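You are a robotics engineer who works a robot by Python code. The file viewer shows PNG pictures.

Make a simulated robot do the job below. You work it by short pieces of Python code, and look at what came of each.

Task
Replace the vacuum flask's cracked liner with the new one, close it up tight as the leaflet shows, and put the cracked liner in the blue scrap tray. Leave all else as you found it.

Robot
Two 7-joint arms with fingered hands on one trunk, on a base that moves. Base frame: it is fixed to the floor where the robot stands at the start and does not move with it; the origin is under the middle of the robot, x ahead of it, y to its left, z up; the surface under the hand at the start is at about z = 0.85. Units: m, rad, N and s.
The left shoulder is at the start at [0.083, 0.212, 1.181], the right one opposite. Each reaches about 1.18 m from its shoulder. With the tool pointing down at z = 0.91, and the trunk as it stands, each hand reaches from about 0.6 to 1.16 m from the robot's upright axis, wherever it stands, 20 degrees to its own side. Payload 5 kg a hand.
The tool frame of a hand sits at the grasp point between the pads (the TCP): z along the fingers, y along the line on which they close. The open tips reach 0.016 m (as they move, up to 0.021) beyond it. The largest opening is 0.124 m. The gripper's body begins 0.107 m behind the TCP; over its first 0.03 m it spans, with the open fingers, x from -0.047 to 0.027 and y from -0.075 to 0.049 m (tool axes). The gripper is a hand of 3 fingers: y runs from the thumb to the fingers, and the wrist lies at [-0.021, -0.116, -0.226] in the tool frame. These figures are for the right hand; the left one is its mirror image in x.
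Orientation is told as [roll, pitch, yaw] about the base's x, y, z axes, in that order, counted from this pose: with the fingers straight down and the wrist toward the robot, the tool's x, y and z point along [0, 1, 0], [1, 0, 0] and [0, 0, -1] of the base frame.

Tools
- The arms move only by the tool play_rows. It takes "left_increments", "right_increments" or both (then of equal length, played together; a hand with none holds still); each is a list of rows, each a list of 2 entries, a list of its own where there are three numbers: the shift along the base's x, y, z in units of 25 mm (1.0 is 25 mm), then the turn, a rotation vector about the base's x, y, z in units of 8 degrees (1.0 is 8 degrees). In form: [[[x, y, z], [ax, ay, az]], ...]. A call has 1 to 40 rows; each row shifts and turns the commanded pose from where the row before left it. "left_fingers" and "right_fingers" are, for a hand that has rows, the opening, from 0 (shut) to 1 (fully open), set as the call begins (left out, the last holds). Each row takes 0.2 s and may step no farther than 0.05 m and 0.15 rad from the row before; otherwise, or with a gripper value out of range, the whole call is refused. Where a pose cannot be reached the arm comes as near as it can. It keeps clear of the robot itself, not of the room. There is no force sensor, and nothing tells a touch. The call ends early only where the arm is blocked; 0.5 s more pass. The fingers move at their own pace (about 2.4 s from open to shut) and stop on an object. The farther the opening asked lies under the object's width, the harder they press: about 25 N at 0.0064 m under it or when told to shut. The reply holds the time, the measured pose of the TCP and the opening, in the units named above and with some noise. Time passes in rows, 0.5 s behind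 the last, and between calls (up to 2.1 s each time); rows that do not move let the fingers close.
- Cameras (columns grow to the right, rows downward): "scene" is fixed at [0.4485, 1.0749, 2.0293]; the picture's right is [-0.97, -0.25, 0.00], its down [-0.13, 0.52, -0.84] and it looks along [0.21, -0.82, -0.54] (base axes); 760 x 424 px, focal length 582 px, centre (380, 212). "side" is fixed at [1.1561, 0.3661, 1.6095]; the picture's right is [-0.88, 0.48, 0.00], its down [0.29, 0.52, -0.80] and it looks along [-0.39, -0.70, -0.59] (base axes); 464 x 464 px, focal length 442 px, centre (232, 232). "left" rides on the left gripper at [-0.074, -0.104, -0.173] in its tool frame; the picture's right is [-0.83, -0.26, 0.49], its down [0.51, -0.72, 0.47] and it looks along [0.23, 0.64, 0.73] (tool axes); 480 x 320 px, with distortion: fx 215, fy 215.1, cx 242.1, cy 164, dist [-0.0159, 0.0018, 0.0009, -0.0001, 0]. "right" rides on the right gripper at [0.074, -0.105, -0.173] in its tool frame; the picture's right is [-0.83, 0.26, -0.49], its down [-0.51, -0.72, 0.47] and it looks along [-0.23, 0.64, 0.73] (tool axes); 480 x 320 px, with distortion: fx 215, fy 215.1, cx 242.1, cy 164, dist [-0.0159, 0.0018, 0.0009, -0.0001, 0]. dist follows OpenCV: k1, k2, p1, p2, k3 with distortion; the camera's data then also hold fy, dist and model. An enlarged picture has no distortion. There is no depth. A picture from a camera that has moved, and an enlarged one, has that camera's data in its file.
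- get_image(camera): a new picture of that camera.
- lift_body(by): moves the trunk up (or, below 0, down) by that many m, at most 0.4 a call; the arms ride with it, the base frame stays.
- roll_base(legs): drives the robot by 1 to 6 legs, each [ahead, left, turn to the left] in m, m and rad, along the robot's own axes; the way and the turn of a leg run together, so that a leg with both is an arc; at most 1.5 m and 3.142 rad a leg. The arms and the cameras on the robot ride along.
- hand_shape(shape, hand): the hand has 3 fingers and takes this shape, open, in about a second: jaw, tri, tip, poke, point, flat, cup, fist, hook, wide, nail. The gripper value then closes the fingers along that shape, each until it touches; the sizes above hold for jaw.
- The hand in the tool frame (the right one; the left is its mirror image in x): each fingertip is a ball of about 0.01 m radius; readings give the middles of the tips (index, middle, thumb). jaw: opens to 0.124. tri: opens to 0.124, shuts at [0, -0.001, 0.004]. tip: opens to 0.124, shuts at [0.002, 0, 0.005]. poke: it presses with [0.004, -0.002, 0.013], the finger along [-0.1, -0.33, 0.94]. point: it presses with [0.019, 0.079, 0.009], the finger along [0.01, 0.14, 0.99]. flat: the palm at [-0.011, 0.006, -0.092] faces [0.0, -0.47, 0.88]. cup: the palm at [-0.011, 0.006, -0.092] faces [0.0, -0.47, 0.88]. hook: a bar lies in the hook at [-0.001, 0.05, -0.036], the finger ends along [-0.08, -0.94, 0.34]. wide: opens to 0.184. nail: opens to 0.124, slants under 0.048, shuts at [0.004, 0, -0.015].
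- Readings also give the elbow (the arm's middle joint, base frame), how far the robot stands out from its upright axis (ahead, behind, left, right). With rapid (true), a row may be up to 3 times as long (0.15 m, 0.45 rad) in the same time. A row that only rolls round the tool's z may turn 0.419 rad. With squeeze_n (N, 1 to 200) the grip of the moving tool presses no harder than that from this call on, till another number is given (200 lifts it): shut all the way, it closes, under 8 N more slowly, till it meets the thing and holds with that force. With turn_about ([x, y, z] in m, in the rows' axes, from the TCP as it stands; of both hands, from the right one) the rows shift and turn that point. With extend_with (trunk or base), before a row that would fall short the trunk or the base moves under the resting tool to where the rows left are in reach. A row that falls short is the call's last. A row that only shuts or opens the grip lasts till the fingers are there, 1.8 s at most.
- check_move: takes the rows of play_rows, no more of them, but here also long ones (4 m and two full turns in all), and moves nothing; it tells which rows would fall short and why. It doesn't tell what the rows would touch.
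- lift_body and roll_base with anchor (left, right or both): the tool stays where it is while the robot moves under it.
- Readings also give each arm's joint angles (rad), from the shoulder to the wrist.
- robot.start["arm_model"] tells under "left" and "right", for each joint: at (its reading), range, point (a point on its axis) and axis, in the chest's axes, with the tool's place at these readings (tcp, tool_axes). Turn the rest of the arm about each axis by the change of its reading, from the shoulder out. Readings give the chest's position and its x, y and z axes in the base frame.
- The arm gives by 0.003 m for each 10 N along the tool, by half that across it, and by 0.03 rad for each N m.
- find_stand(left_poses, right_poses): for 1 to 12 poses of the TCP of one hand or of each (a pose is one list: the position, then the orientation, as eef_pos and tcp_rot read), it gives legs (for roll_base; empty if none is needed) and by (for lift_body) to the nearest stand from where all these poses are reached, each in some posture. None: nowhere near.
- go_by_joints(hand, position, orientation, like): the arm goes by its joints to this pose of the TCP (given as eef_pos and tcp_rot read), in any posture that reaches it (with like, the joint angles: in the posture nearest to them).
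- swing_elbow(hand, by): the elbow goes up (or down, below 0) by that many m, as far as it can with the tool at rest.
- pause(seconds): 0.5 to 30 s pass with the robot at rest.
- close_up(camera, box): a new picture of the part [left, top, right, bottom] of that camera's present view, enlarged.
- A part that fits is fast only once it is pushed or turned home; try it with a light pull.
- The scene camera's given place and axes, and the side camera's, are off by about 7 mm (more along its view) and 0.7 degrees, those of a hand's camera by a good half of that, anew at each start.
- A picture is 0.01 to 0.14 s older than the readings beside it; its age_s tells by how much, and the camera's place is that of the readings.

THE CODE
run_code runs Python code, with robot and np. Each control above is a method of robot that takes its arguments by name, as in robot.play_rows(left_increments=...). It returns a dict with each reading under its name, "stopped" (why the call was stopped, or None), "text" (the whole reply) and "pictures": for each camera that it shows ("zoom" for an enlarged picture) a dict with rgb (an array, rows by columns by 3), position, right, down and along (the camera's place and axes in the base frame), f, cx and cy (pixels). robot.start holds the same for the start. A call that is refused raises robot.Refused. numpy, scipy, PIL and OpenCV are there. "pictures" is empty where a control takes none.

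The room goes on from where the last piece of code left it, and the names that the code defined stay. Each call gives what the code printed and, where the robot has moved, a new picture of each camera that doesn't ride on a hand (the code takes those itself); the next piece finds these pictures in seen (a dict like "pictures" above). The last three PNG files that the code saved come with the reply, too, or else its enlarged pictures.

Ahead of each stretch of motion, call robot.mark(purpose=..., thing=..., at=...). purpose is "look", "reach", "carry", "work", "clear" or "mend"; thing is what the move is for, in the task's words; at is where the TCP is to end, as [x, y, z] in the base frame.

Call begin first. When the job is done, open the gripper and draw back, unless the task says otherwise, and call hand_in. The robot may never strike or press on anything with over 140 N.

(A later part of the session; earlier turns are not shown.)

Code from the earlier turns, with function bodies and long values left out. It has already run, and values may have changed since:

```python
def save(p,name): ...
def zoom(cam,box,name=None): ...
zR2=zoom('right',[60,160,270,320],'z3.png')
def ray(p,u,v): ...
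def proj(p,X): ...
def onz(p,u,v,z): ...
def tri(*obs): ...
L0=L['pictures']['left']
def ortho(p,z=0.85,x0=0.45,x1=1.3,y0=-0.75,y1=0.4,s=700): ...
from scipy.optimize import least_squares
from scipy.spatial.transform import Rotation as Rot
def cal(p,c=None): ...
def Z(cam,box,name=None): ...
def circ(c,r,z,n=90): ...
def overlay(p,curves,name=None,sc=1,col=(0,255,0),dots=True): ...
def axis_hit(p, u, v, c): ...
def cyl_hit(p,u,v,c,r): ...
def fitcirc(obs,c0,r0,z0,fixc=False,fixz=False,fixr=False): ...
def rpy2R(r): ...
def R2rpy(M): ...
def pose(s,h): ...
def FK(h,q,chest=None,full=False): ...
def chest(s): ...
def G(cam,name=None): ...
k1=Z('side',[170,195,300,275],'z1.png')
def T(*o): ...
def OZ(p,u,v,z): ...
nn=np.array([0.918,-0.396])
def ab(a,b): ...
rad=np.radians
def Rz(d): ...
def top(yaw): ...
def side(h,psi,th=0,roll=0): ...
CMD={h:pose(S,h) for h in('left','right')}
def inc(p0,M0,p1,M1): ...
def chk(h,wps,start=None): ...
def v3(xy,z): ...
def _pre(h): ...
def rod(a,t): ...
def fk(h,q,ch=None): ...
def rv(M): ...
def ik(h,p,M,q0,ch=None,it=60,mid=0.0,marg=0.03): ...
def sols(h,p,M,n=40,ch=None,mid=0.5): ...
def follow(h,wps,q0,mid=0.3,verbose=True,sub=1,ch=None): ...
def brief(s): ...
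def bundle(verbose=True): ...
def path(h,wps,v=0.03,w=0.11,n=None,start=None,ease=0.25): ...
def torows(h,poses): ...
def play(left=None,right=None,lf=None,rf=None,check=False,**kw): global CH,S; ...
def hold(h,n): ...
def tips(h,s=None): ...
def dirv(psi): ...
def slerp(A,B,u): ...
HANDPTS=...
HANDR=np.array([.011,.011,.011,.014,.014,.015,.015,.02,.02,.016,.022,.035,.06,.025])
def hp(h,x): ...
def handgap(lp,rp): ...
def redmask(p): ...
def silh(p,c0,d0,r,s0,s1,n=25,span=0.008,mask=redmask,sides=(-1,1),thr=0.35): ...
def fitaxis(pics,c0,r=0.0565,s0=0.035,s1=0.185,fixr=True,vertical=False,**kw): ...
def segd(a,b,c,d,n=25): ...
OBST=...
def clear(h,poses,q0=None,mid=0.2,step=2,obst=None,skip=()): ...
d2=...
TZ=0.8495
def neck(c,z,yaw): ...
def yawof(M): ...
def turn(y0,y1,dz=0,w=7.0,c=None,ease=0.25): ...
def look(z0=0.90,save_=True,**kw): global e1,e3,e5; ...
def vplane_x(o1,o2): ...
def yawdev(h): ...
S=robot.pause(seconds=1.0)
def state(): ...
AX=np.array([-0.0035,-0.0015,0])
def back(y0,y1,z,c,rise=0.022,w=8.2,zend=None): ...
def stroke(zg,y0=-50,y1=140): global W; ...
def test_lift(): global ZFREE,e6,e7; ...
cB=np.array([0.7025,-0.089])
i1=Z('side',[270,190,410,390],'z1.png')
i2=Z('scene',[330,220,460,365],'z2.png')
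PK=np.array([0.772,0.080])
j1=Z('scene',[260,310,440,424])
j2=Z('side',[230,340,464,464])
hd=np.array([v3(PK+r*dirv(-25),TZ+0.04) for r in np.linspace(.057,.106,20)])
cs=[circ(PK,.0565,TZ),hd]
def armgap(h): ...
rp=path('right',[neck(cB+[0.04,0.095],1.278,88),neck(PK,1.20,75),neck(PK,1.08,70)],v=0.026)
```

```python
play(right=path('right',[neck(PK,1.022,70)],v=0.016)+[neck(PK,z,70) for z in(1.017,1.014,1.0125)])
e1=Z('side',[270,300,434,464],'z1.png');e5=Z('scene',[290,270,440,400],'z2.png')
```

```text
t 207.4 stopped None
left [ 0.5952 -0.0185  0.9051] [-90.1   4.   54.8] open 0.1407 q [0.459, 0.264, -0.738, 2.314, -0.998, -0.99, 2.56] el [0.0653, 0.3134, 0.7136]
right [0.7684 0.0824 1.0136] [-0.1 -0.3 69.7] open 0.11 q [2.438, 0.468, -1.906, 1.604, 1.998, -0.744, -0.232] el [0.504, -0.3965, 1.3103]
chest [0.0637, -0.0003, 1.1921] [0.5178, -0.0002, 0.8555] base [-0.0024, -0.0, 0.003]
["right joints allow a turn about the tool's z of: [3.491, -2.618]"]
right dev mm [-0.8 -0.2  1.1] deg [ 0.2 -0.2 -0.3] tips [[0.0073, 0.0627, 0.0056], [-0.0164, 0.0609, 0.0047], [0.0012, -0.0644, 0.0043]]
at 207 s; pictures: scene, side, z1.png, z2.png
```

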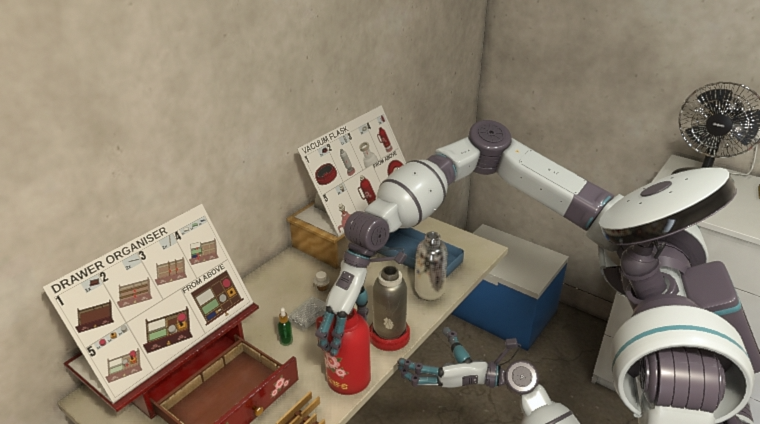

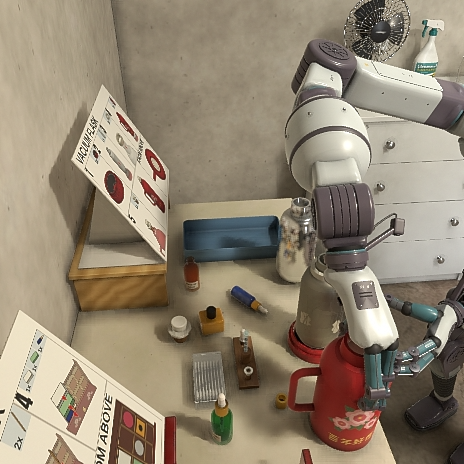

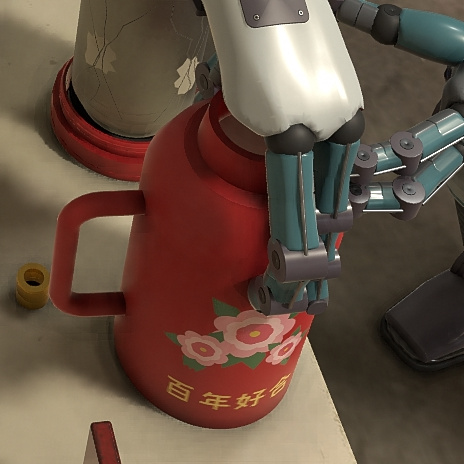

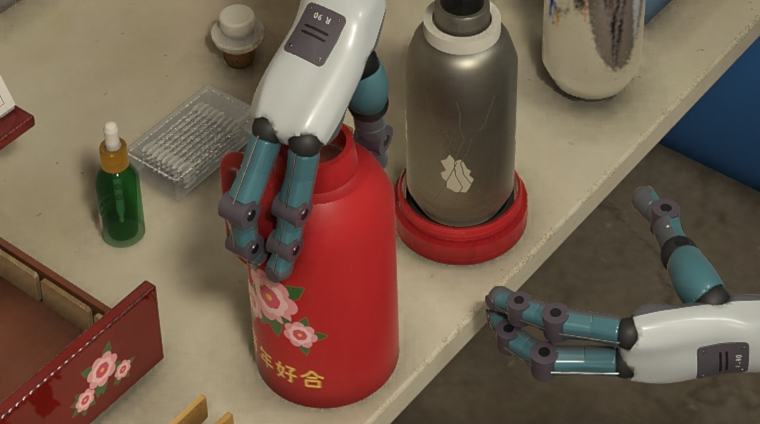

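```python
robot.mark(purpose='clear',thing="vacuum flask's shell",at=[0.77,0.07,1.14])
SHELLGRIP=CMD['right']
play(right=hold('right',1),rf=0.75)
r1=Z('scene',[368,255,413,298],'z1.png');r2=Z('left',[340,110,440,210],'z2.png');r3=Z('right',[0,0,480,320],'z3.png')
```

```text
t 209.7 stopped None
left [ 0.5952 -0.0191  0.905 ] [-90.1   4.   54.8] open 0.1407 q [0.459, 0.264, -0.738, 2.314, -0.998, -0.99, 2.56] el [0.0702, 0.3109, 0.7128]
right [0.7702 0.0822 1.0099] [-0.1 -0.1 69.8] open 0.1376 q [2.436, 0.468, -1.908, 1.604, 1.995, -0.744, -0.23] el [0.5074, -0.3983, 1.3051]
chest [0.0648, 0.0, 1.1906] [0.5185, 0.0, 0.8551] base [-0.0024, -0.0, 0.003]
["right joints allow a turn about the tool's z of: [3.491, -2.618]"]
right dev mm [ 1.  -0.4 -2.6] deg [ 0.1 -0.1 -0.2] tips [[0.0078, 0.0774, -0.0001], [-0.0159, 0.0788, 0.0014], [0.0008, -0.0798, -0.0015]]
at 210 s; pictures: scene, side, z1.png, z2.png, z3.png
```

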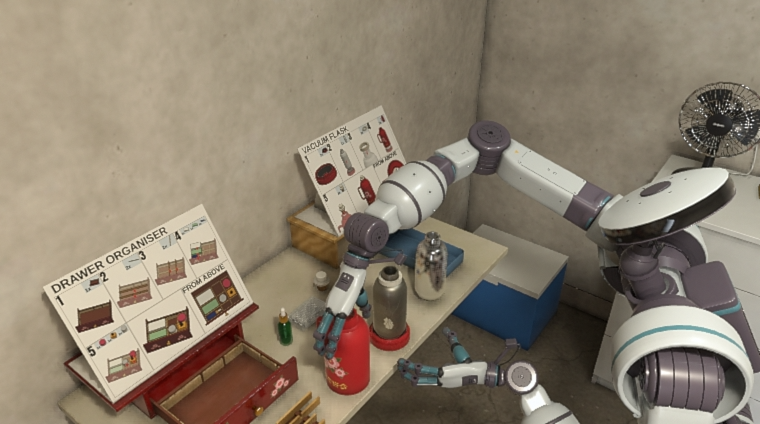

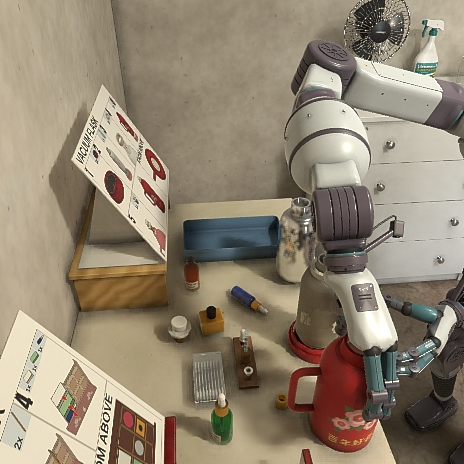

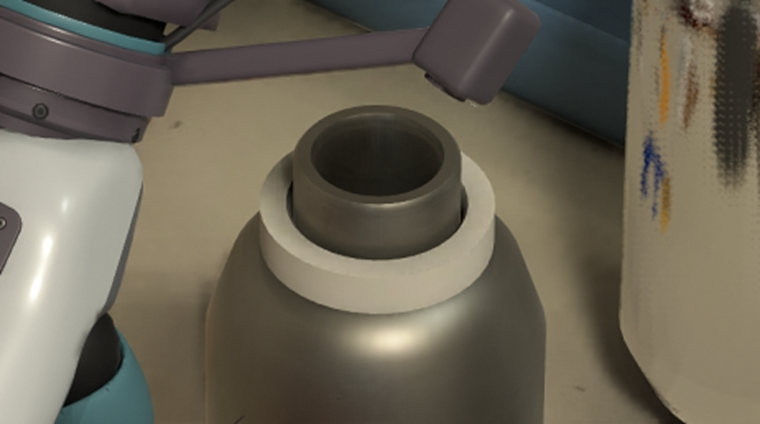

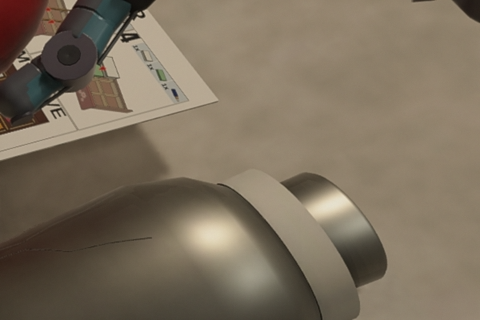

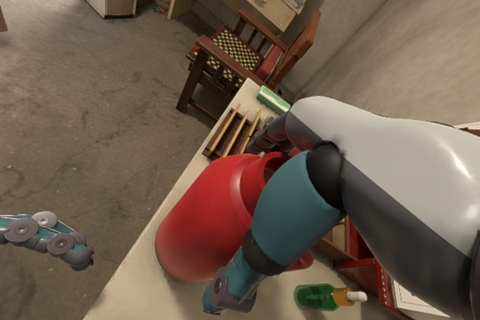

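```python
rt=fitcirc([(r1,[(260,205),(275,245),(320,271),(385,280),(445,267),(483,237),(495,205),(480,170),(278,168)]),(r2,[(256,168),(290,194),(325,235),(349,272),(359,305)]),(i1,[(164,180),(178,194),(205,200),(230,194),(243,182)])],cB,.03,1.065);print('ring top',rt)
rb=fitcirc([(r1,[(264,255),(290,288),(335,308),(385,314),(440,304),(480,276),(494,245)]),(r2,[(222,185),(255,205),(290,250),(312,290)]),(i1,[(166,192),(182,207),(205,213),(228,207)])],cB,.03,1.055);print('ring bottom',rb)
lt=fitcirc([(r1,[(293,160),(310,125),(375,105),(440,122),(461,158),(440,193),(380,207),(315,193)]),(r2,[(312,172),(345,193),(372,228),(387,262)])],cB,.022,1.085);print('liner top',lt)
print('ring inner',axis_hit(r1,286,208,rt[0]),axis_hit(r1,468,205,rt[0]),'neck',axis_hit(r1,293,190,rt[0]),axis_hit(r1,462,190,rt[0]),'mouth',axis_hit(r1,311,155,rt[0]),axis_hit(r1,444,153,rt[0]))
print('body',axis_hit(r1,206,330,rt[0]),axis_hit(r1,546,325,rt[0]))
bt=fitcirc([(i1,[(112,350),(125,378),(150,394),(185,404),(220,392),(238,362)]),(i2,[(304,345),(320,370),(362,383),(405,370),(423,345)])],cB,.056,.852,fixz=True);print('base',bt)
x=fitaxis([Z('scene',[310,290,400,400]),Z('side',[290,330,420,464]),r3],v3(PK,TZ),s0=0.02,s1=0.12,vertical=True);PK=x[:2].copy()
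```

```text
ring top (array([ 0.7021, -0.0881]), np.float64(0.0312), np.float64(1.0685), np.float64(3.44))
ring bottom (array([ 0.7016, -0.0881]), np.float64(0.0312), np.float64(1.0568), np.float64(2.02))
liner top (array([ 0.7017, -0.087 ]), np.float64(0.0219), np.float64(1.0842), np.float64(0.54))
ring inner (-0.023832345059733986, np.float64(1.0656800177383503)) (0.024051622228172975, np.float64(1.067399674319444)) neck (-0.02198596951914303, np.float64(1.0717073725632478)) (0.022397246360082616, np.float64(1.0723656049625903)) mouth (-0.017270245450939754, np.float64(1.0833553971215053)) (0.017505004720292993, np.float64(1.084525337591042))
body (-0.045254519130327776, np.float64(1.0246461666906166)) (0.045480309234255445, np.float64(1.027788355026956))
base (array([ 0.7023, -0.088 ]), np.float64(0.0571), 0.852, np.float64(2.04))
axis at z=0.850: [0.7731 0.0816] tilt deg [-0.  0.] r 0.0565 {('scene', -1): (25, -0.31), ('scene', 1): (8, -0.65), ('side', -1): (8, -0.58), ('side', 1): (19, 0.27), ('right', 1): (25, 0.91)}
at 210 s; pictures: 363_zoom.png, 364_zoom.png
```

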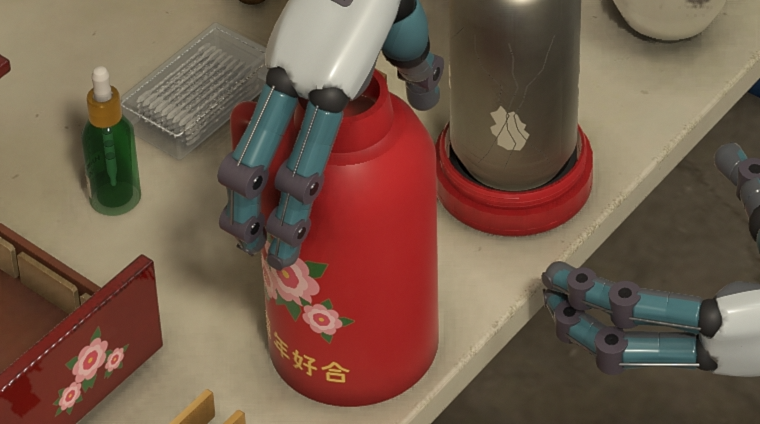

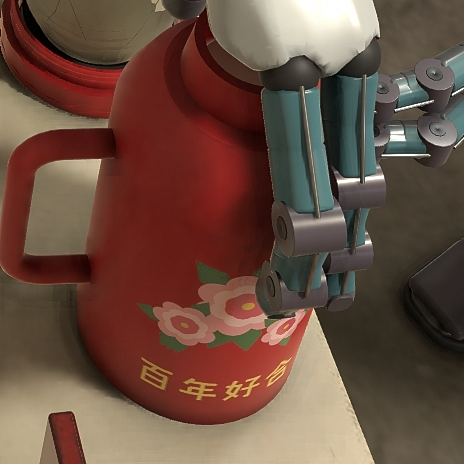

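```python
cB=np.array([0.702,-0.088])
OBST['flaskW']=(v3(cB,.89),v3(cB,1.04),.046);OBST['shell']=(v3(PK,.90),v3(PK,1.025),.057)
OBST['handle']=(v3(PK+.098*dirv(-25),.895),v3(PK+.098*dirv(-25),1.0),.008)
OPEN={'left':0.083,'right':0.138}
def hp(h,x):
    H=HANDPTS[h].copy();o=OPEN[h]/2+0.01
    H[0,1]=H[1,1]=o;H[2,1]=-o;H[3,1]=0.5*o+0.025;H[4,1]=0.5*o+0.045;H[9,1]=-(0.5*o+0.018)
    return x[0]+H@x[1].T
def ptseg(Pn,a,b):
    d=b-a;t=np.clip((Pn-a)@d/(d@d),0,1);return np.linalg.norm(Pn-a-np.outer(t,d),axis=1)
def handclear(h,poses,names):
    return min((ptseg(hp(h,x),*OBST[n][:2])-HANDR-OBST[n][2]).min() for x in poses for n in names)
SH={'left':np.array([.083,.212,1.181]),'right':np.array([.083,-.212,1.181])}
def wristd(h,poses): return min(np.linalg.norm(hp(h,x)[12]-SH[h]) for x in poses)
def plen(poses): return sum(np.linalg.norm(a[0]-b[0]) for a,b in zip(poses,poses[1:]))
def optvia(h,start,end,vias,us,names,tail=(),iters=400,want=0.04,seed=0):
    rg=np.random.default_rng(seed);V=np.array(vias,float)
    def mk(V): return [(v,slerp(start[1],end[1],u)) for v,u in zip(V,us)]+[end]+list(tail)
    def cost(V):
        ps=path(h,mk(V),n=22,start=start,ease=0.01)
        return plen(ps)+20*max(0,want-handclear(h,ps[:-1],names))+20*max(0,0.415-wristd(h,ps))
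    c=cost(V)
    for i in range(iters):
        V2=V+rg.normal(0,0.02*(1-i/iters)+0.003,V.shape)*(rg.random((len(V),1))<0.6);c2=cost(V2)
        if c2<c: V,c=V2,c2
    ps=path(h,mk(V),n=22,start=start,ease=0.01);print(np.round(V,3),'len',round(plen(ps),3),'clear',round(handclear(h,ps,names),3),'wrist',round(wristd(h,ps),3))
    return mk(V)
LY=-20
AXL=np.array([0.0035,-0.001,0])
def lneck(c,z,yaw): return (v3(c,z)-top(yaw)@AXL,top(yaw))
lw=optvia('left',CMD['left'],lneck(cB,1.135,LY),[[0.61,-0.02,0.97],[0.63,-0.03,1.08]],[0.35,0.7],['flaskW','shell','newliner'])
lp=path('left',lw+[lneck(cB,1.105,LY)]);print(len(lp))
clear('left',lp,mid=0.0)
```

```text
[[ 0.633  0.027  0.863]
 [ 0.703 -0.094  1.134]] len 0.368 clear -0.001 wrist 0.417
31
   {'flaskW': (np.float64(-0.001), 'hand', 16), 'shell': (np.float64(-0.001), 'hand', 14)} maxerr 0.000 end q [ 1.91  0.35 -1.    1.91  0.95 -1.77  0.93] el [0.54 0.35 1.11]
at 210 s; pictures: none, as the robot has not moved
```

```python
q=np.array(S['left_joint angles']);
for q4 in(2.3,2.4,2.45,2.5):
    q[3]=q4;_,_,pts,_=fk('left',q);print(q4,np.linalg.norm(pts[5]-pts[1]))
def tableclear(h,poses):
    m=1
    for x in poses:
        H=hp(h,x);da=np.maximum(0,0.603-H[:,:2]@nn);dz=np.maximum(0,H[:,2]-TZ);m=min(m,(np.hypot(da,dz)-HANDR).min())
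    return m
def optvia(h,start,end,vias,us,names,iters=600,want=0.035,seed=0,wmin=0.41,rot=None,lam=0.0):
    rg=np.random.default_rng(seed);V=np.c_[np.array(vias,float),np.array(us)/5]
    rot=rot or (lambda u:slerp(start[1],end[1],u))
    def mk(V): return [(v[:3],rot(np.clip(v[3]*5,0,1))) for v in V]+[end]
    def cost(V):
        if np.any(np.diff(np.r_[0,V[:,3]*5,1.001])<0): return 9
        ps=path(h,mk(V),n=26,start=start,ease=0.01)
        return plen([start]+ps)+0.5*plen([(hp(h,x)[12],0) for x in [start]+ps])+20*max(0,want-min(handclear(h,ps[:-1],names),tableclear(h,ps[2:])))+20*max(0,wmin-wristd(h,ps))
    c=cost(V)
    for i in range(iters):
        V2=V+rg.normal(0,0.015*(1-i/iters)+0.002,V.shape)*(rg.random((len(V),1))<0.5);c2=cost(V2)
        if c2<c: V,c=V2,c2
    ps=path(h,mk(V),n=26,start=start,ease=0.01);print(np.round(V*[1,1,1,5],3),'len',round(plen(ps),3),'clear',round(handclear(h,ps[:-1],names),3),'table',round(tableclear(h,ps),3),'wrist',round(wristd(h,ps),3))
    return mk(V)
lw=optvia('left',CMD['left'],lneck(cB,1.135,LY),[[0.59,0.03,0.91],[0.60,0.03,0.97],[0.62,0.0,1.12]],[0.5,0.95,1.0],['flaskW','shell','newliner'],wmin=0.40)
```

```text
2.3 0.442581187690204
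2.4 0.40171459554812605
2.45 0.3809141719243458
2.5 0.35988871872387174
[[ 0.627 -0.014  0.897  0.445]
 [ 0.612  0.025  0.959  0.949]
 [ 0.622 -0.007  1.11   0.973]] len 0.381 clear 0.029 table 0.029 wrist 0.4
at 210 s; pictures: none, as the robot has not moved
```

```python
lw=optvia('left',CMD['left'],lneck(cB,1.135,LY),[[0.61,0.0,0.91],[0.60,0.025,0.97],[0.62,0.0,1.11]],[0.45,0.9,0.97],['flaskW','shell','newliner'],wmin=0.385,want=0.04)
R1=(np.array([0.74,-0.34,1.20]),Rot.from_rotvec(rad(20)*top(-15)[:,1]).as_matrix()@top(-15));print(R1[1][:,2])
rp=path('right',[neck(PK,1.07,70),neck(PK+[-0.003,-0.01],1.135,66),([0.755,-0.14,1.19],top(25)),R1],v=0.03)
lp=hold('left',7)+path('left',lw+[lneck(cB,1.11,LY)],v=0.03,w=0.125,ease=0.2)
print(len(rp),len(lp))
print(handgap(lp,rp))
qr=clear('right',rp[3:],mid=0.0);ql=clear('left',lp,mid=0.0)
play(left=lp,right=rp,check=True)
```

```text
[[ 0.616  0.001  0.909  0.567]
 [ 0.596  0.014  0.972  0.831]
 [ 0.62  -0.008  1.121  0.869]] len 0.368 clear 0.037 table 0.038 wrist 0.385
[ 0.0885  0.3304 -0.9397]
25 36
[0.13 0.14 0.14 0.16 0.17 0.2  0.22 0.23 0.24 0.25 0.25 0.27 0.28 0.29 0.3  0.32 0.32 0.33 0.34 0.34 0.35 0.34 0.33 0.33 0.32 0.3  0.29 0.28 0.26
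 0.22 0.18 0.16 0.15 0.16 0.16 0.17]
   {'flaskW': (np.float64(0.05), 'hand', 0), 'shell': (np.float64(0.013), 'hand', 0)} maxerr 0.000 end q [ 2.94  1.18 -2.08  1.89  1.57 -1.1   1.1 ] el [ 0.24 -0.64  1.32]
   {'flaskW': (np.float64(0.027), 'hand', 35), 'shell': (np.float64(0.038), 'hand', 18)} maxerr 0.000 end q [ 1.92  0.34 -0.99  1.9   0.95 -1.77  0.93] el [0.54 0.34 1.11]
36 rows: every row is in reach
left fingertips at the last pose, as now bent (base frame): [[0.773, -0.126, 1.109], [0.782, -0.104, 1.107], [0.627, -0.064, 1.11]]
right fingertips at the last pose, as now bent (base frame): [[0.817, -0.352, 1.2], [0.812, -0.374, 1.191], [0.662, -0.319, 1.2]]
at 210 s; pictures: scene, side
```

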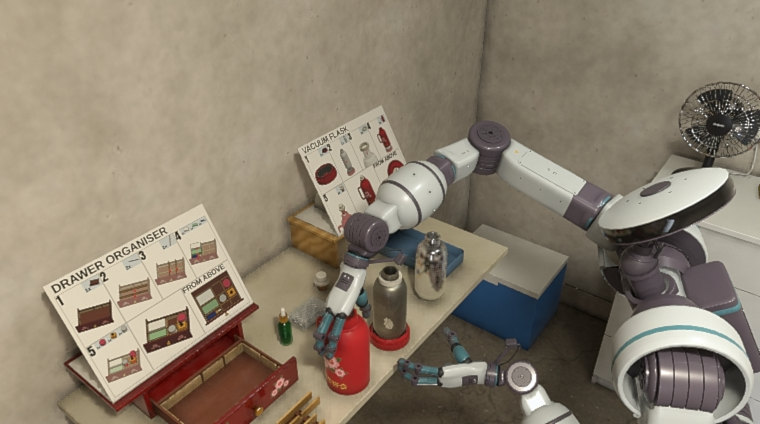

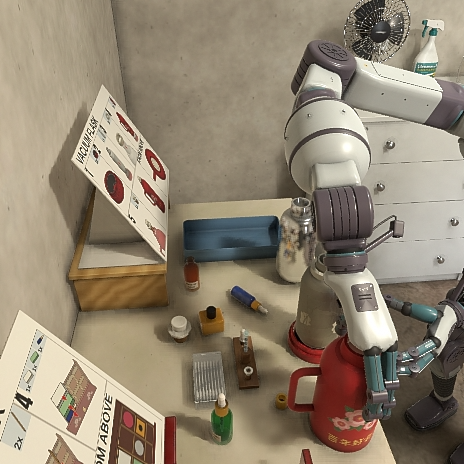

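```python
R1=(np.array([0.745,-0.335,1.18]),R1[1])
rp=path('right',[neck(PK,1.07,70),neck(PK+[-0.003,-0.01],1.135,66),([0.755,-0.14,1.18],top(25)),R1],v=0.03)
robot.mark(purpose='reach',thing='sealing ring on the cracked liner',at=[0.702,-0.088,1.069])
play(left=lp,right=rp,lf=0.47)
m1=Z('left',[140,110,340,290],'z1.png');m2=Z('side',[270,200,390,320],'z2.png');m3=Z('scene',[350,220,440,310],'z3.png')
```

```text
t 217.3 stopped None
left [ 0.7007 -0.0925  1.1072] [  0.1   0.  -19.9] open 0.084 q [1.946, 0.36, -1.033, 1.904, 0.977, -1.742, 0.951] el [0.5377, 0.3513, 1.1212]
right [ 0.7439 -0.3344  1.1775] [ 20.    0.1 -15. ] open 0.1376 q [2.602, 1.22, -1.717, 1.906, 1.459, -1.19, 1.115] el [0.2606, -0.65, 1.2681]
chest [0.0646, 0.0, 1.191] [0.5181, 0.0, 0.8553] base [-0.0024, -0.0, 0.003]
["left joints allow a turn about the tool's z of: [3.665, -2.618]", "right joints allow a turn about the tool's z of: [2.443, -3.491]"]
left dev mm [-1.  -0.9 -2.8] deg [ 0.1 -0.   0.1] tips [[-0.0081, 0.0536, 0.0054], [0.0153, 0.0527, 0.0052], [-0.0001, -0.0542, 0.0026]]
right dev mm [-1.1  0.6 -2.5] deg [ 0.   0.1 -0. ] tips [[0.0078, 0.0774, -0.0001], [-0.0159, 0.0788, 0.0014], [0.0008, -0.0798, -0.0015]]
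at 217 s; pictures: scene, side, z1.png, z2.png, z3.png
```

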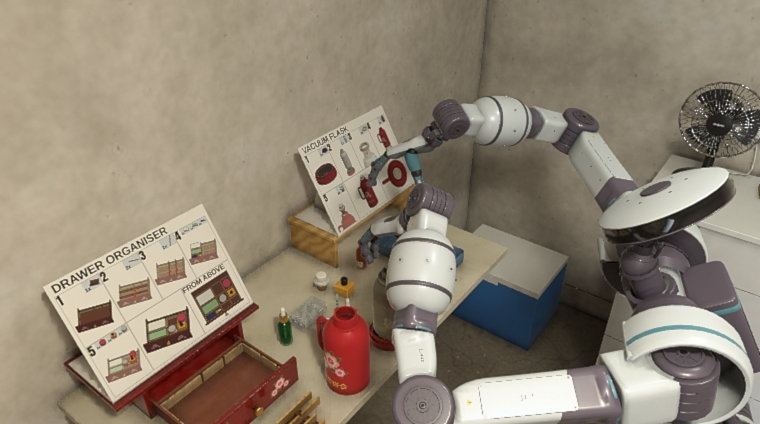

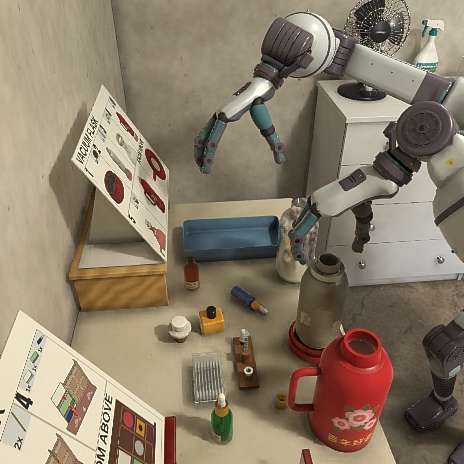

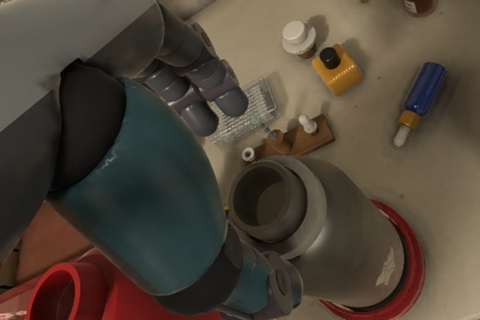

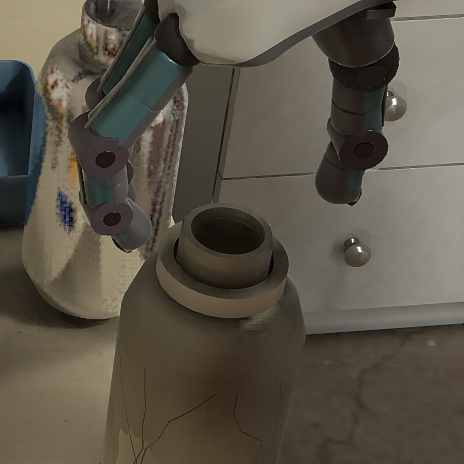

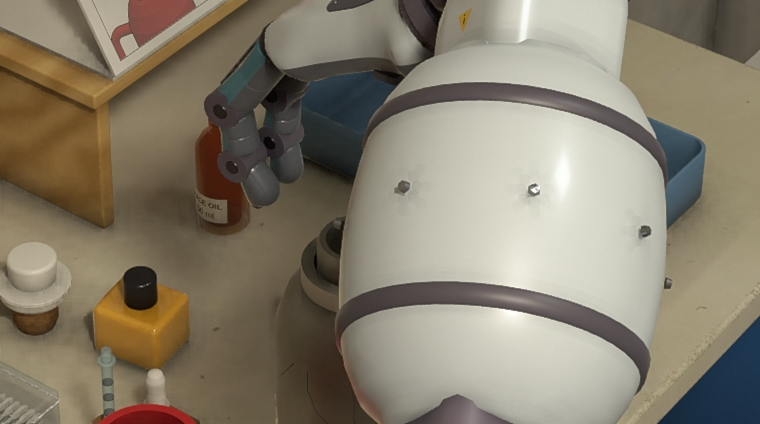

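```python
cs=[circ(cB,.0312,1.0685),circ(cB,.0219,1.0842),tips('left')]
overlay(m1,cs,'z1.png',sc=2);overlay(m2,cs,'z2.png',sc=2);overlay(m3,cs,'z3.png')
```

```text
at 217 s; pictures: z1.png, z2.png, z3.png
```

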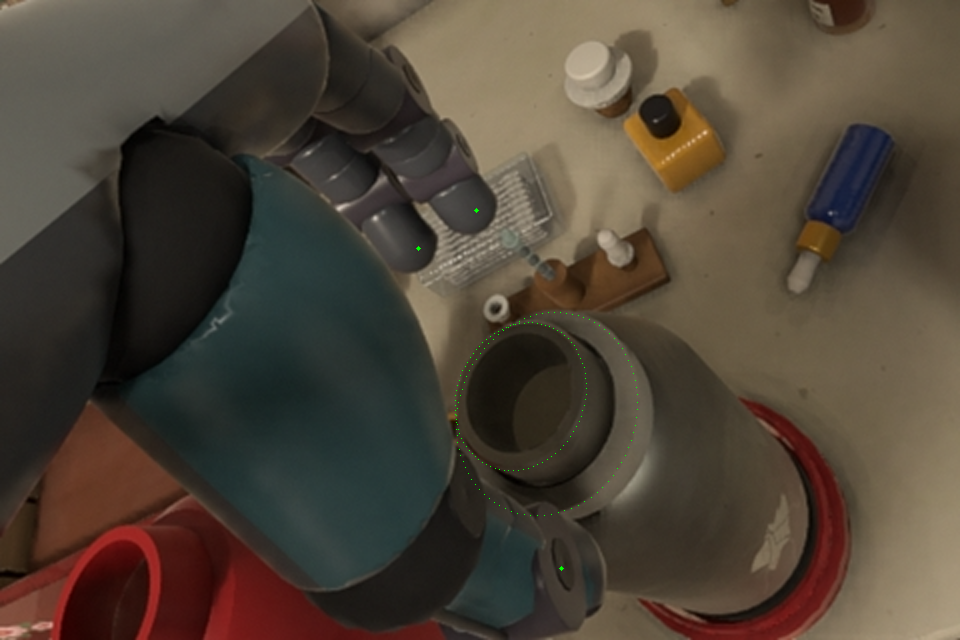

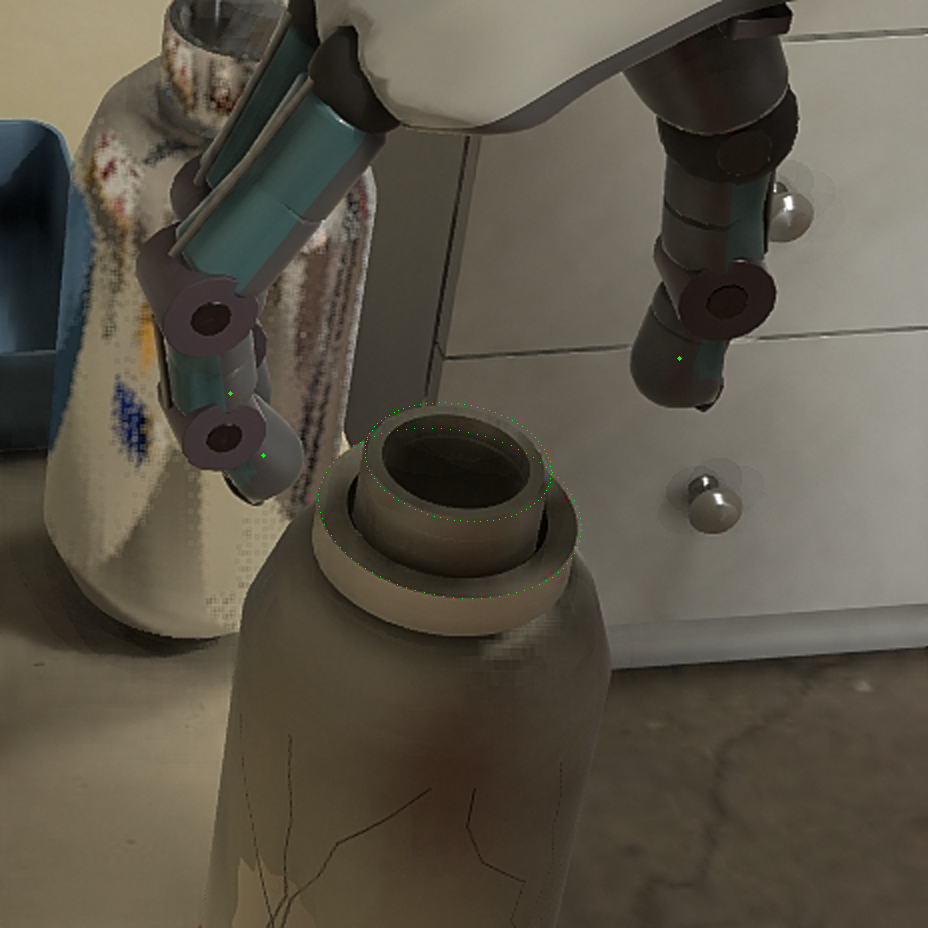

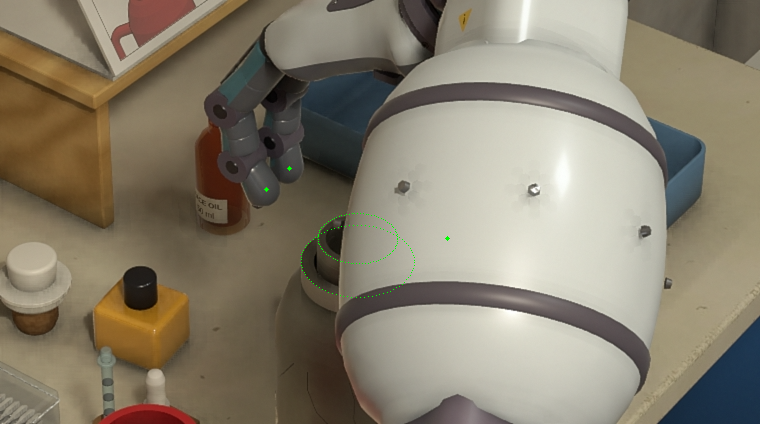

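```python
cR=cB+[0.0008,0.0005]
play(left=path('left',[lneck(cR,1.07,LY)],v=0.012))
play(left=hold('left',1),lf=0.0,squeeze_n=12)
play(left=hold('left',2))
RINGGRIP=(CMD['left'],pose(S,'left'))
m1=Z('left',[140,110,340,290],'z1.png');m2=Z('side',[280,220,380,320],'z2.png');m3=Z('scene',[350,240,420,310],'z3.png')
```

```text
t 218.8 stopped None
left [ 0.7013 -0.0913  1.0687] [  0.1   0.  -19.9] open 0.084 q [1.897, 0.38, -1.068, 1.929, 0.935, -1.702, 0.96] el [0.5289, 0.3598, 1.0974]
right [ 0.744  -0.3345  1.1774] [ 20.    0.1 -15. ] open 0.1376 q [2.602, 1.22, -1.717, 1.906, 1.457, -1.19, 1.115] el [0.2606, -0.65, 1.2681]
chest [0.0648, 0.001, 1.192] [0.5179, -0.0001, 0.8555] base [-0.0024, -0.0, 0.003]
["left joints allow a turn about the tool's z of: [3.665, -2.618]"]
left dev mm [-1.2 -0.2 -1.3] deg [ 0.1 -0.   0.1] tips [[-0.0081, 0.0536, 0.0054], [0.0153, 0.0527, 0.0052], [-0.0001, -0.0542, 0.0026]]
t 220.5 stopped None
left [ 0.7013 -0.0913  1.0687] [  0.1   0.  -19.9] open 0.0546 q [1.897, 0.38, -1.068, 1.929, 0.935, -1.702, 0.96] el [0.5289, 0.3598, 1.0974]
right [ 0.744  -0.3343  1.1774] [ 20.    0.1 -15. ] open 0.1376 q [2.602, 1.22, -1.717, 1.906, 1.457, -1.19, 1.115] el [0.2606, -0.65, 1.2681]
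chest [0.0648, 0.0012, 1.192] [0.5179, 0.0, 0.8554] base [-0.0024, -0.0, 0.003]
["left joints allow a turn about the tool's z of: [3.665, -2.618]"]
left dev mm [-1.2 -0.2 -1.3] deg [ 0.1 -0.   0.1] tips [[-0.0081, 0.0361, 0.005], [0.0148, 0.0352, 0.0049], [0.0005, -0.0389, 0.0027]]
t 221.0 stopped None
left [ 0.7013 -0.0913  1.0687] [  0.1   0.  -19.9] open 0.0525 q [1.897, 0.38, -1.068, 1.93, 0.934, -1.702, 0.96] el [0.5304, 0.3579, 1.0971]
right [ 0.744  -0.3343  1.1774] [ 20.    0.1 -15. ] open 0.1376 q [2.602, 1.22, -1.717, 1.906, 1.457, -1.19, 1.115] el [0.2606, -0.65, 1.2681]
chest [0.0648, 0.0012, 1.192] [0.5179, 0.0, 0.8554] base [-0.0024, -0.0, 0.003]
["left joints allow a turn about the tool's z of: [3.665, -2.618]"]
left dev mm [-1.2 -0.2 -1.3] deg [ 0.1 -0.   0.1] tips [[-0.0077, 0.0351, 0.0049], [0.0145, 0.0338, 0.0053], [0.0005, -0.0389, 0.0027]]
at 221 s; pictures: scene, side, z1.png, z2.png, z3.png
```

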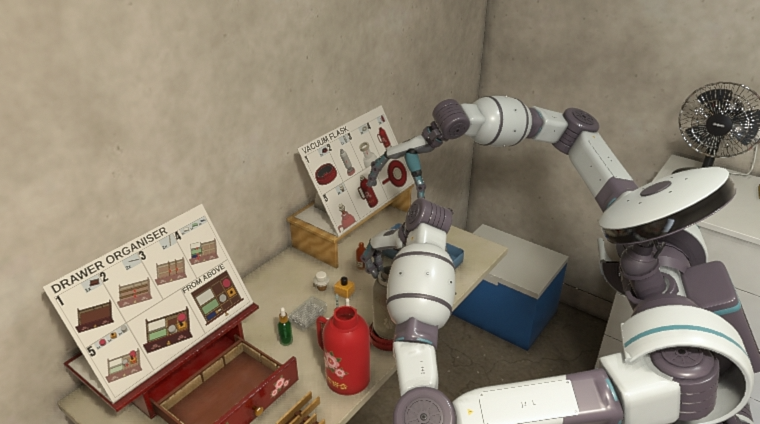

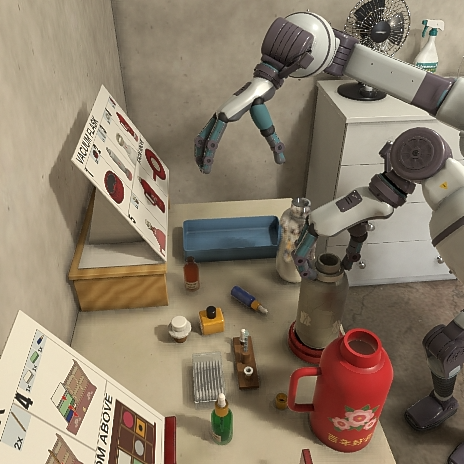

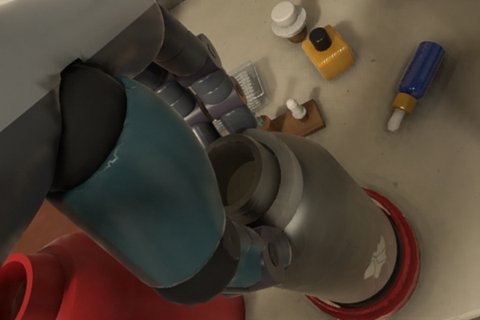

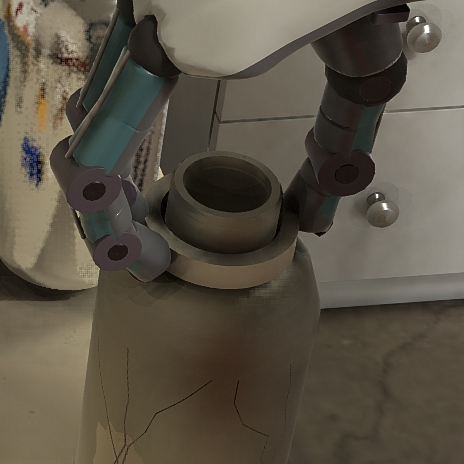

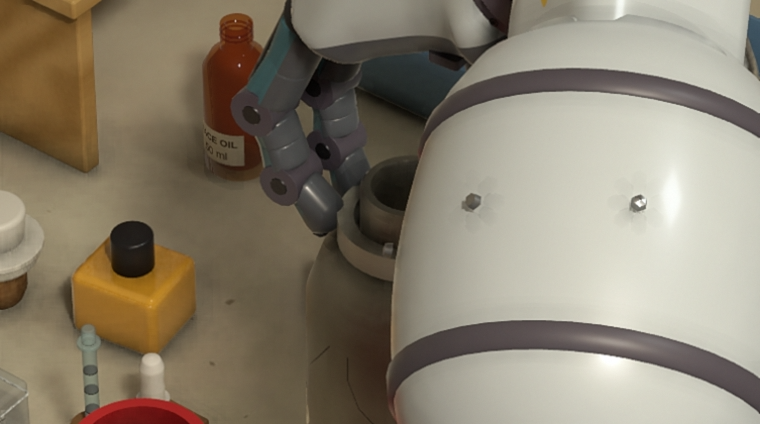

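```python
robot.mark(purpose='carry',thing='sealing ring, off the cracked liner',at=[0.76,0.17,1.2])
p,M=CMD['left']
play(left=path('left',[(p+[0,0,0.045],M)],v=0.008))
m1=Z('left',[140,110,340,290],'z1.png');m2=Z('side',[280,200,380,300],'z2.png');m3=Z('scene',[350,230,420,300],'z3.png')
```

```text
t 222.9 stopped None
left [ 0.7038 -0.0906  1.1136] [  0.1   0.  -19.9] open 0.0524 q [1.95, 0.356, -1.026, 1.899, 0.981, -1.747, 0.946] el [0.5399, 0.3477, 1.1225]
right [ 0.7441 -0.3343  1.1774] [ 20.    0.1 -15. ] open 0.1376 q [2.602, 1.22, -1.717, 1.906, 1.457, -1.19, 1.115] el [0.2606, -0.65, 1.2681]
chest [0.0649, 0.0012, 1.192] [0.5179, 0.0, 0.8554] base [-0.0024, -0.0, 0.003]
["left joints allow a turn about the tool's z of: [3.665, -2.618]"]
left dev mm [ 1.3  0.5 -1.4] deg [ 0.1 -0.   0.1] tips [[-0.0098, 0.0343, 0.0048], [0.0145, 0.0338, 0.0053], [0.0005, -0.0389, 0.0027]]
at 223 s; pictures: scene, side, z1.png, z2.png, z3.png
```

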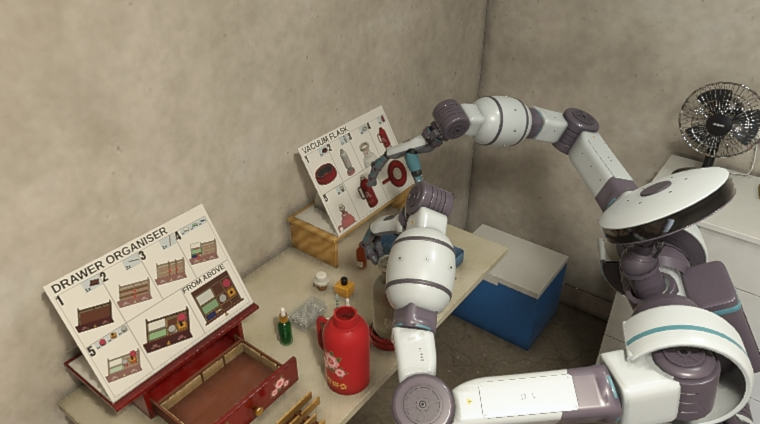

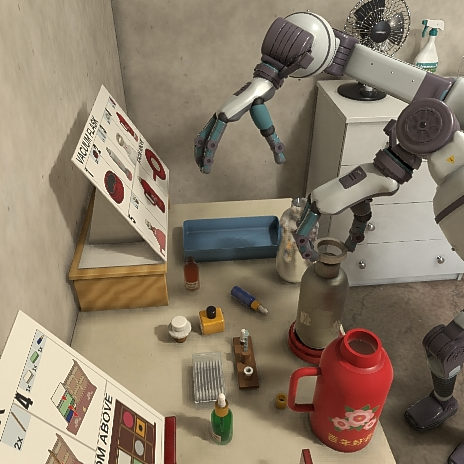

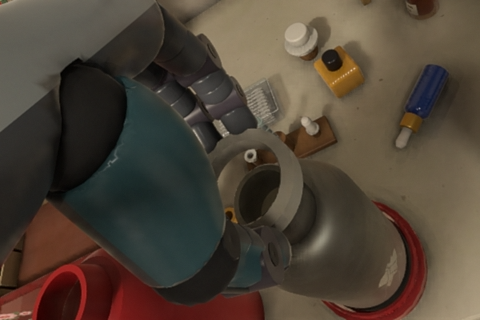

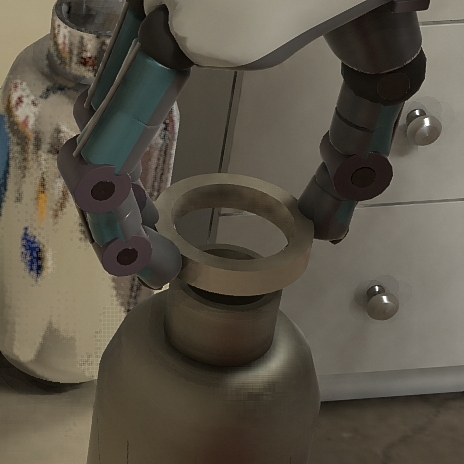

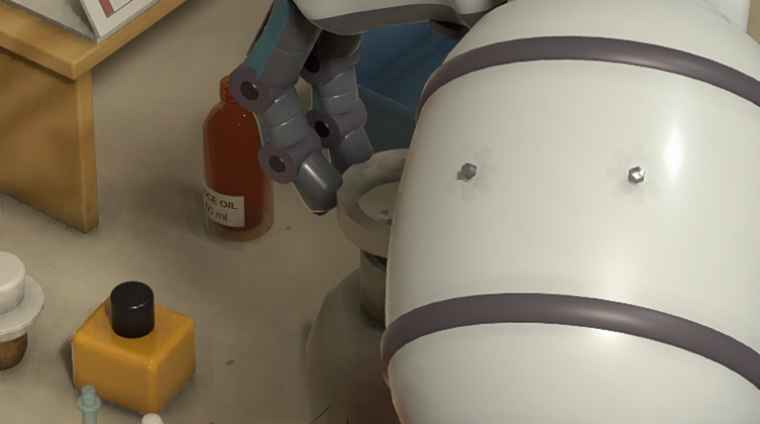

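```python
p,M=pose(S,'left')
rg_=fitcirc([(m2,[(160,205),(185,180),(225,172),(275,185),(305,215),(300,248),(270,265),(235,267),(195,258)]),(m1,[(215,148),(245,129),(275,136),(297,160),(303,185),(297,210)]),(m3,[(337,195),(350,168),(385,151),(355,218),(385,228)])],cB,.0312,1.1135,fixr=True);print(rg_,M.T@(v3(rg_[0],rg_[2])-p))
ri_=fitcirc([(m2,[(171,210),(195,189),(230,185),(268,197),(291,225),(278,250),(238,257),(195,243)]),(m1,[(217,178),(230,155),(255,147),(275,158),(282,182),(272,210)])],cB,.024,1.1135);print(ri_,M.T@(v3(ri_[0],ri_[2])-p))
lt2=fitcirc([(m2,[(168,290),(190,300),(215,308),(250,306),(276,290),(215,243),(250,246)]),(m1,[(236,195),(245,172),(265,163)])],cB,.0219,1.0842,fixr=True);print(lt2)
n1=G('right','z1.png');n2=Z('side',[170,195,300,275],'z2.png');n3=Z('scene',[400,215,480,285],'z3.png')
```

```text
(array([ 0.7019, -0.0919]), 0.0312, np.float64(1.1108), np.float64(3.76)) [-0.0019 -0.0013  0.0028]
(array([ 0.7022, -0.0906]), np.float64(0.0224), np.float64(1.1108), np.float64(1.41)) [-0.0005 -0.0015  0.0028]
(array([ 0.7042, -0.0904]), 0.0219, np.float64(1.0842), np.float64(1.71))
at 223 s; pictures: z1.png, z2.png, z3.png
```

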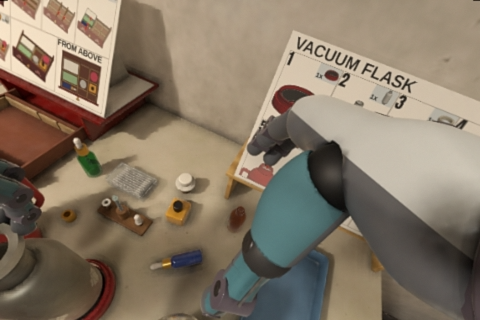

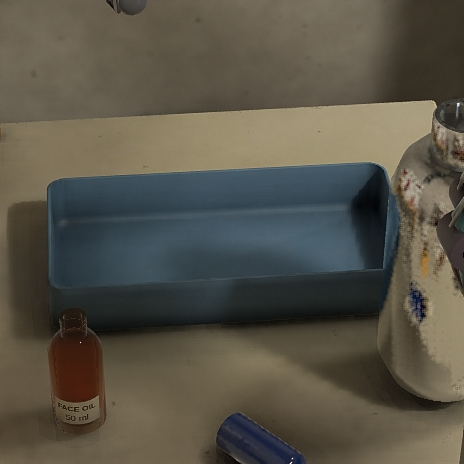

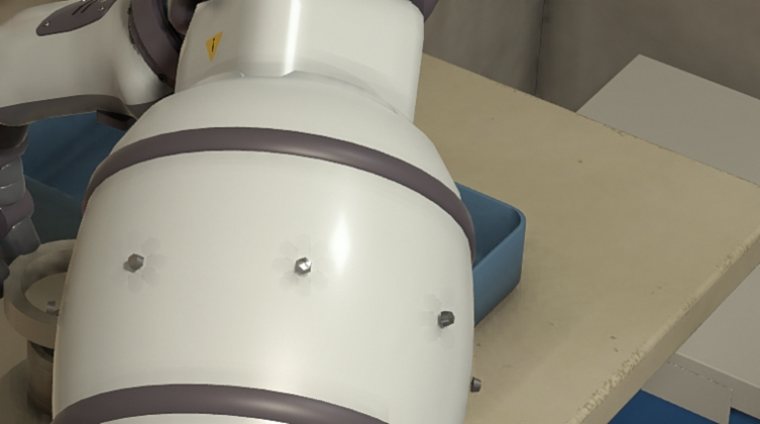

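```python
TE=[(zR2,'L',[(208,180),(280,119),(345,62)]),(zR2,'N',[(200,203),(260,274)]),(zR2,'F',[(367,64),(410,113)]),(zR2,'R',[(288,277),(320,239)]),
(k1,'L',[(70,288),(200,280),(370,269)]),(k1,'R',[(70,178),(200,171),(365,163)]),(k1,'F',[(48,195),(50,275)]),
(d2,'F',[(568,145),(636,96)]),(d2,'R',[(667,94),(740,123)]),(d2,'L',[(568,165),(700,224)]),(n3,'R',[(465,186),(510,205)]),(n3,'N',[(515,228),(480,261)])]
def tres(x):
    c=x[:2];u=np.array([np.cos(x[2]),np.sin(x[2])]);v=np.array([-u[1],u[0]]);o=[]
    for p,k,pts in TE:
        for a in pts:
            X=OZ(p,*a,x[5])[:2]-c
            o.append({'L':X@v-x[4],'R':-X@v-x[4],'F':X@u-x[3],'N':-X@u-x[3]}[k]*1000)
    return o
s=least_squares(tres,[.689,-.47,-.417,.135,.067,.893]);print(s.x,np.degrees(s.x[2]),np.round(s.fun,1))
TRC=s.x[:2];TRA=np.degrees(s.x[2]);TRZ=s.x[5]
u=dirv(TRA);v=dirv(TRA+90)
print('near wall foot',(OZ(k1,200,324,TZ)[:2]-TRC)@v,'far floor edge',[( (OZ(k1,200,213,z)[:2]-TRC)@v) for z in(.852,.856)])
```

```text
[ 0.6887 -0.4727 -0.4163  0.1346  0.0686  0.8932] -23.851948094343633 [-2.8 -2.2  0.7  3.7  2.2  0.4  2.2 -1.6 -1.5  1.4  1.  -0.   0.2  0.1 -1.2  0.6 -0.4 -0.3 -2.4  2.1  4.   1.1  0.7 -1.  -1.2 -3.1 -2.9]
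near wall foot 0.06745690178228506 far floor edge [np.float64(-0.06822031800336707), np.float64(-0.06279545512344165)]
at 223 s; pictures: none, as the robot has not moved
```

```python
cL=np.array([0.7025,-0.088])
TH=22;PSR=10
MS=side('right',PSR,TH,0)
def sgrip(z,c=cL): return (v3(c-0.007*dirv(PSR),z),MS)
LPARK=(np.array([0.71,0.21,1.135]),top(LY))
lp=path('left',[([0.705,0.0,1.14],top(LY)),LPARK],v=0.03)
OPEN.update(left=0.055,right=0.13)
rp=hold('right',2)+path('right',[([0.72,-0.22,1.17],slerp(R1[1],MS,0.55)),(sgrip(1.135)[0]+[0,-0.015,0],slerp(R1[1],MS,0.95)),sgrip(1.08),sgrip(0.9725)],v=0.025,w=0.12)
print(len(lp),len(rp),handgap(lp,rp).min(),wristd('right',rp))
q1=clear('right',rp,mid=0.0)
# lying pose
un=-v3(dirv(TRA),0)                      # liner axis, toward the neck
A0=np.stack([v3(dirv(PSR),0),np.cross([0,0,1],v3(dirv(PSR),0)),[0,0,1]],1)
A1=np.stack([[0,0,-1],np.cross(un,[0,0,-1]),un],1)
MT=A1@A0.T@MS;print(MT[:,1],MT[:,2])
def lay(zaxis): return (v3(TRC,zaxis+0.007),MT)
cp=path('right',[sgrip(1.06),([0.71,-0.13,1.19],slerp(MS,MT,0.15)),([0.73,-0.30,1.21],slerp(MS,MT,0.55)),([0.70,-0.46,1.10],slerp(MS,MT,0.95)),lay(1.0),lay(0.90)],start=rp[-1],v=0.028,w=0.125,ease=0.15);print(len(cp),wristd('right',cp))
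OPEN['right']=0.09
q2=clear('right',cp,q0=q1,mid=0.0,skip=['flaskW'])
uh=MS.T@[0,0,1];ch=MS.T@(v3(cL,0.971)-sgrip(0.9725)[0])
def carried(x): c=x[0]+x[1]@ch;d=x[1]@uh;return c-0.075*d,c+0.09*d
print({n:round(min(segd(*carried(x),a,b)-r-.046 for x in cp),3) for n,(a,b,r) in OBST.items() if n!='flaskW'})
play(left=lp,right=rp,check=True)
print(chk('right',rp[::4]+[rp[-1]]+cp[::3]+[cp[-1]]))
```

```text
14 26 0.16 0.40233915687490956
   {'newliner': (np.float64(0.043), 'fore', 20), 'flaskW': (np.float64(0.017), 'hand', 25), 'shell': (np.float64(0.063), 'hand', 20)} maxerr 0.048 end q [ 1.03  0.35 -0.82  2.28 -0.66 -1.89  2.29] el [ 0.32 -0.35  0.79]
[0.4044 0.9146 0.    ] [ 0.3426 -0.1515 -0.9272]
39 0.39628867299053516
   {'newliner': (np.float64(0.056), 'hand', 0), 'shell': (np.float64(0.076), 'hand', 0)} maxerr 0.000 end q [ 0.82  1.19 -0.11  1.86  1.54 -1.15 -0.99] el [ 0.16 -0.65  1.02]
{'newliner': np.float64(0.051), 'leaf': np.float64(0.178), 'oil': np.float64(0.103), 'pip': np.float64(0.108), 'bcap': np.float64(0.155), 'green': np.float64(0.224), 'shell': np.float64(0.081), 'handle': np.float64(0.151)}
26 rows: right hand would fall short: row 16, 17, 18, 19 (row 16: joint 6, 7 at its end (1 is at the shoulder); short by 0.01 m and 0.052 rad; another posture of the arm reaches the last pose; with extend_with the robot looks for a place from which the rows are in reach)
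left fingertips at the last pose, as now bent (base frame): [[0.74, 0.189, 1.129], [0.747, 0.212, 1.129], [0.673, 0.223, 1.131]]
right fingertips at the last pose, as now bent (base frame): [[0.712, -0.165, 0.978], [0.704, -0.167, 0.955], [0.68, -0.01, 0.971]]
right hand would fall short: row 5, 6, 7, 8, 9, 10, 11, 12 (row 5: joint 6, 7 at its end (1 is at the shoulder); short by 0.025 m and 0.105 rad; another posture of the arm reaches the last pose; with extend_with the robot looks for a place from which the rows are in reach)
right fingertips at the last pose, as now bent (base frame): [[0.713, -0.398, 0.902], [0.734, -0.406, 0.91], [0.655, -0.545, 0.906]]
at 223 s; pictures: scene, side
```

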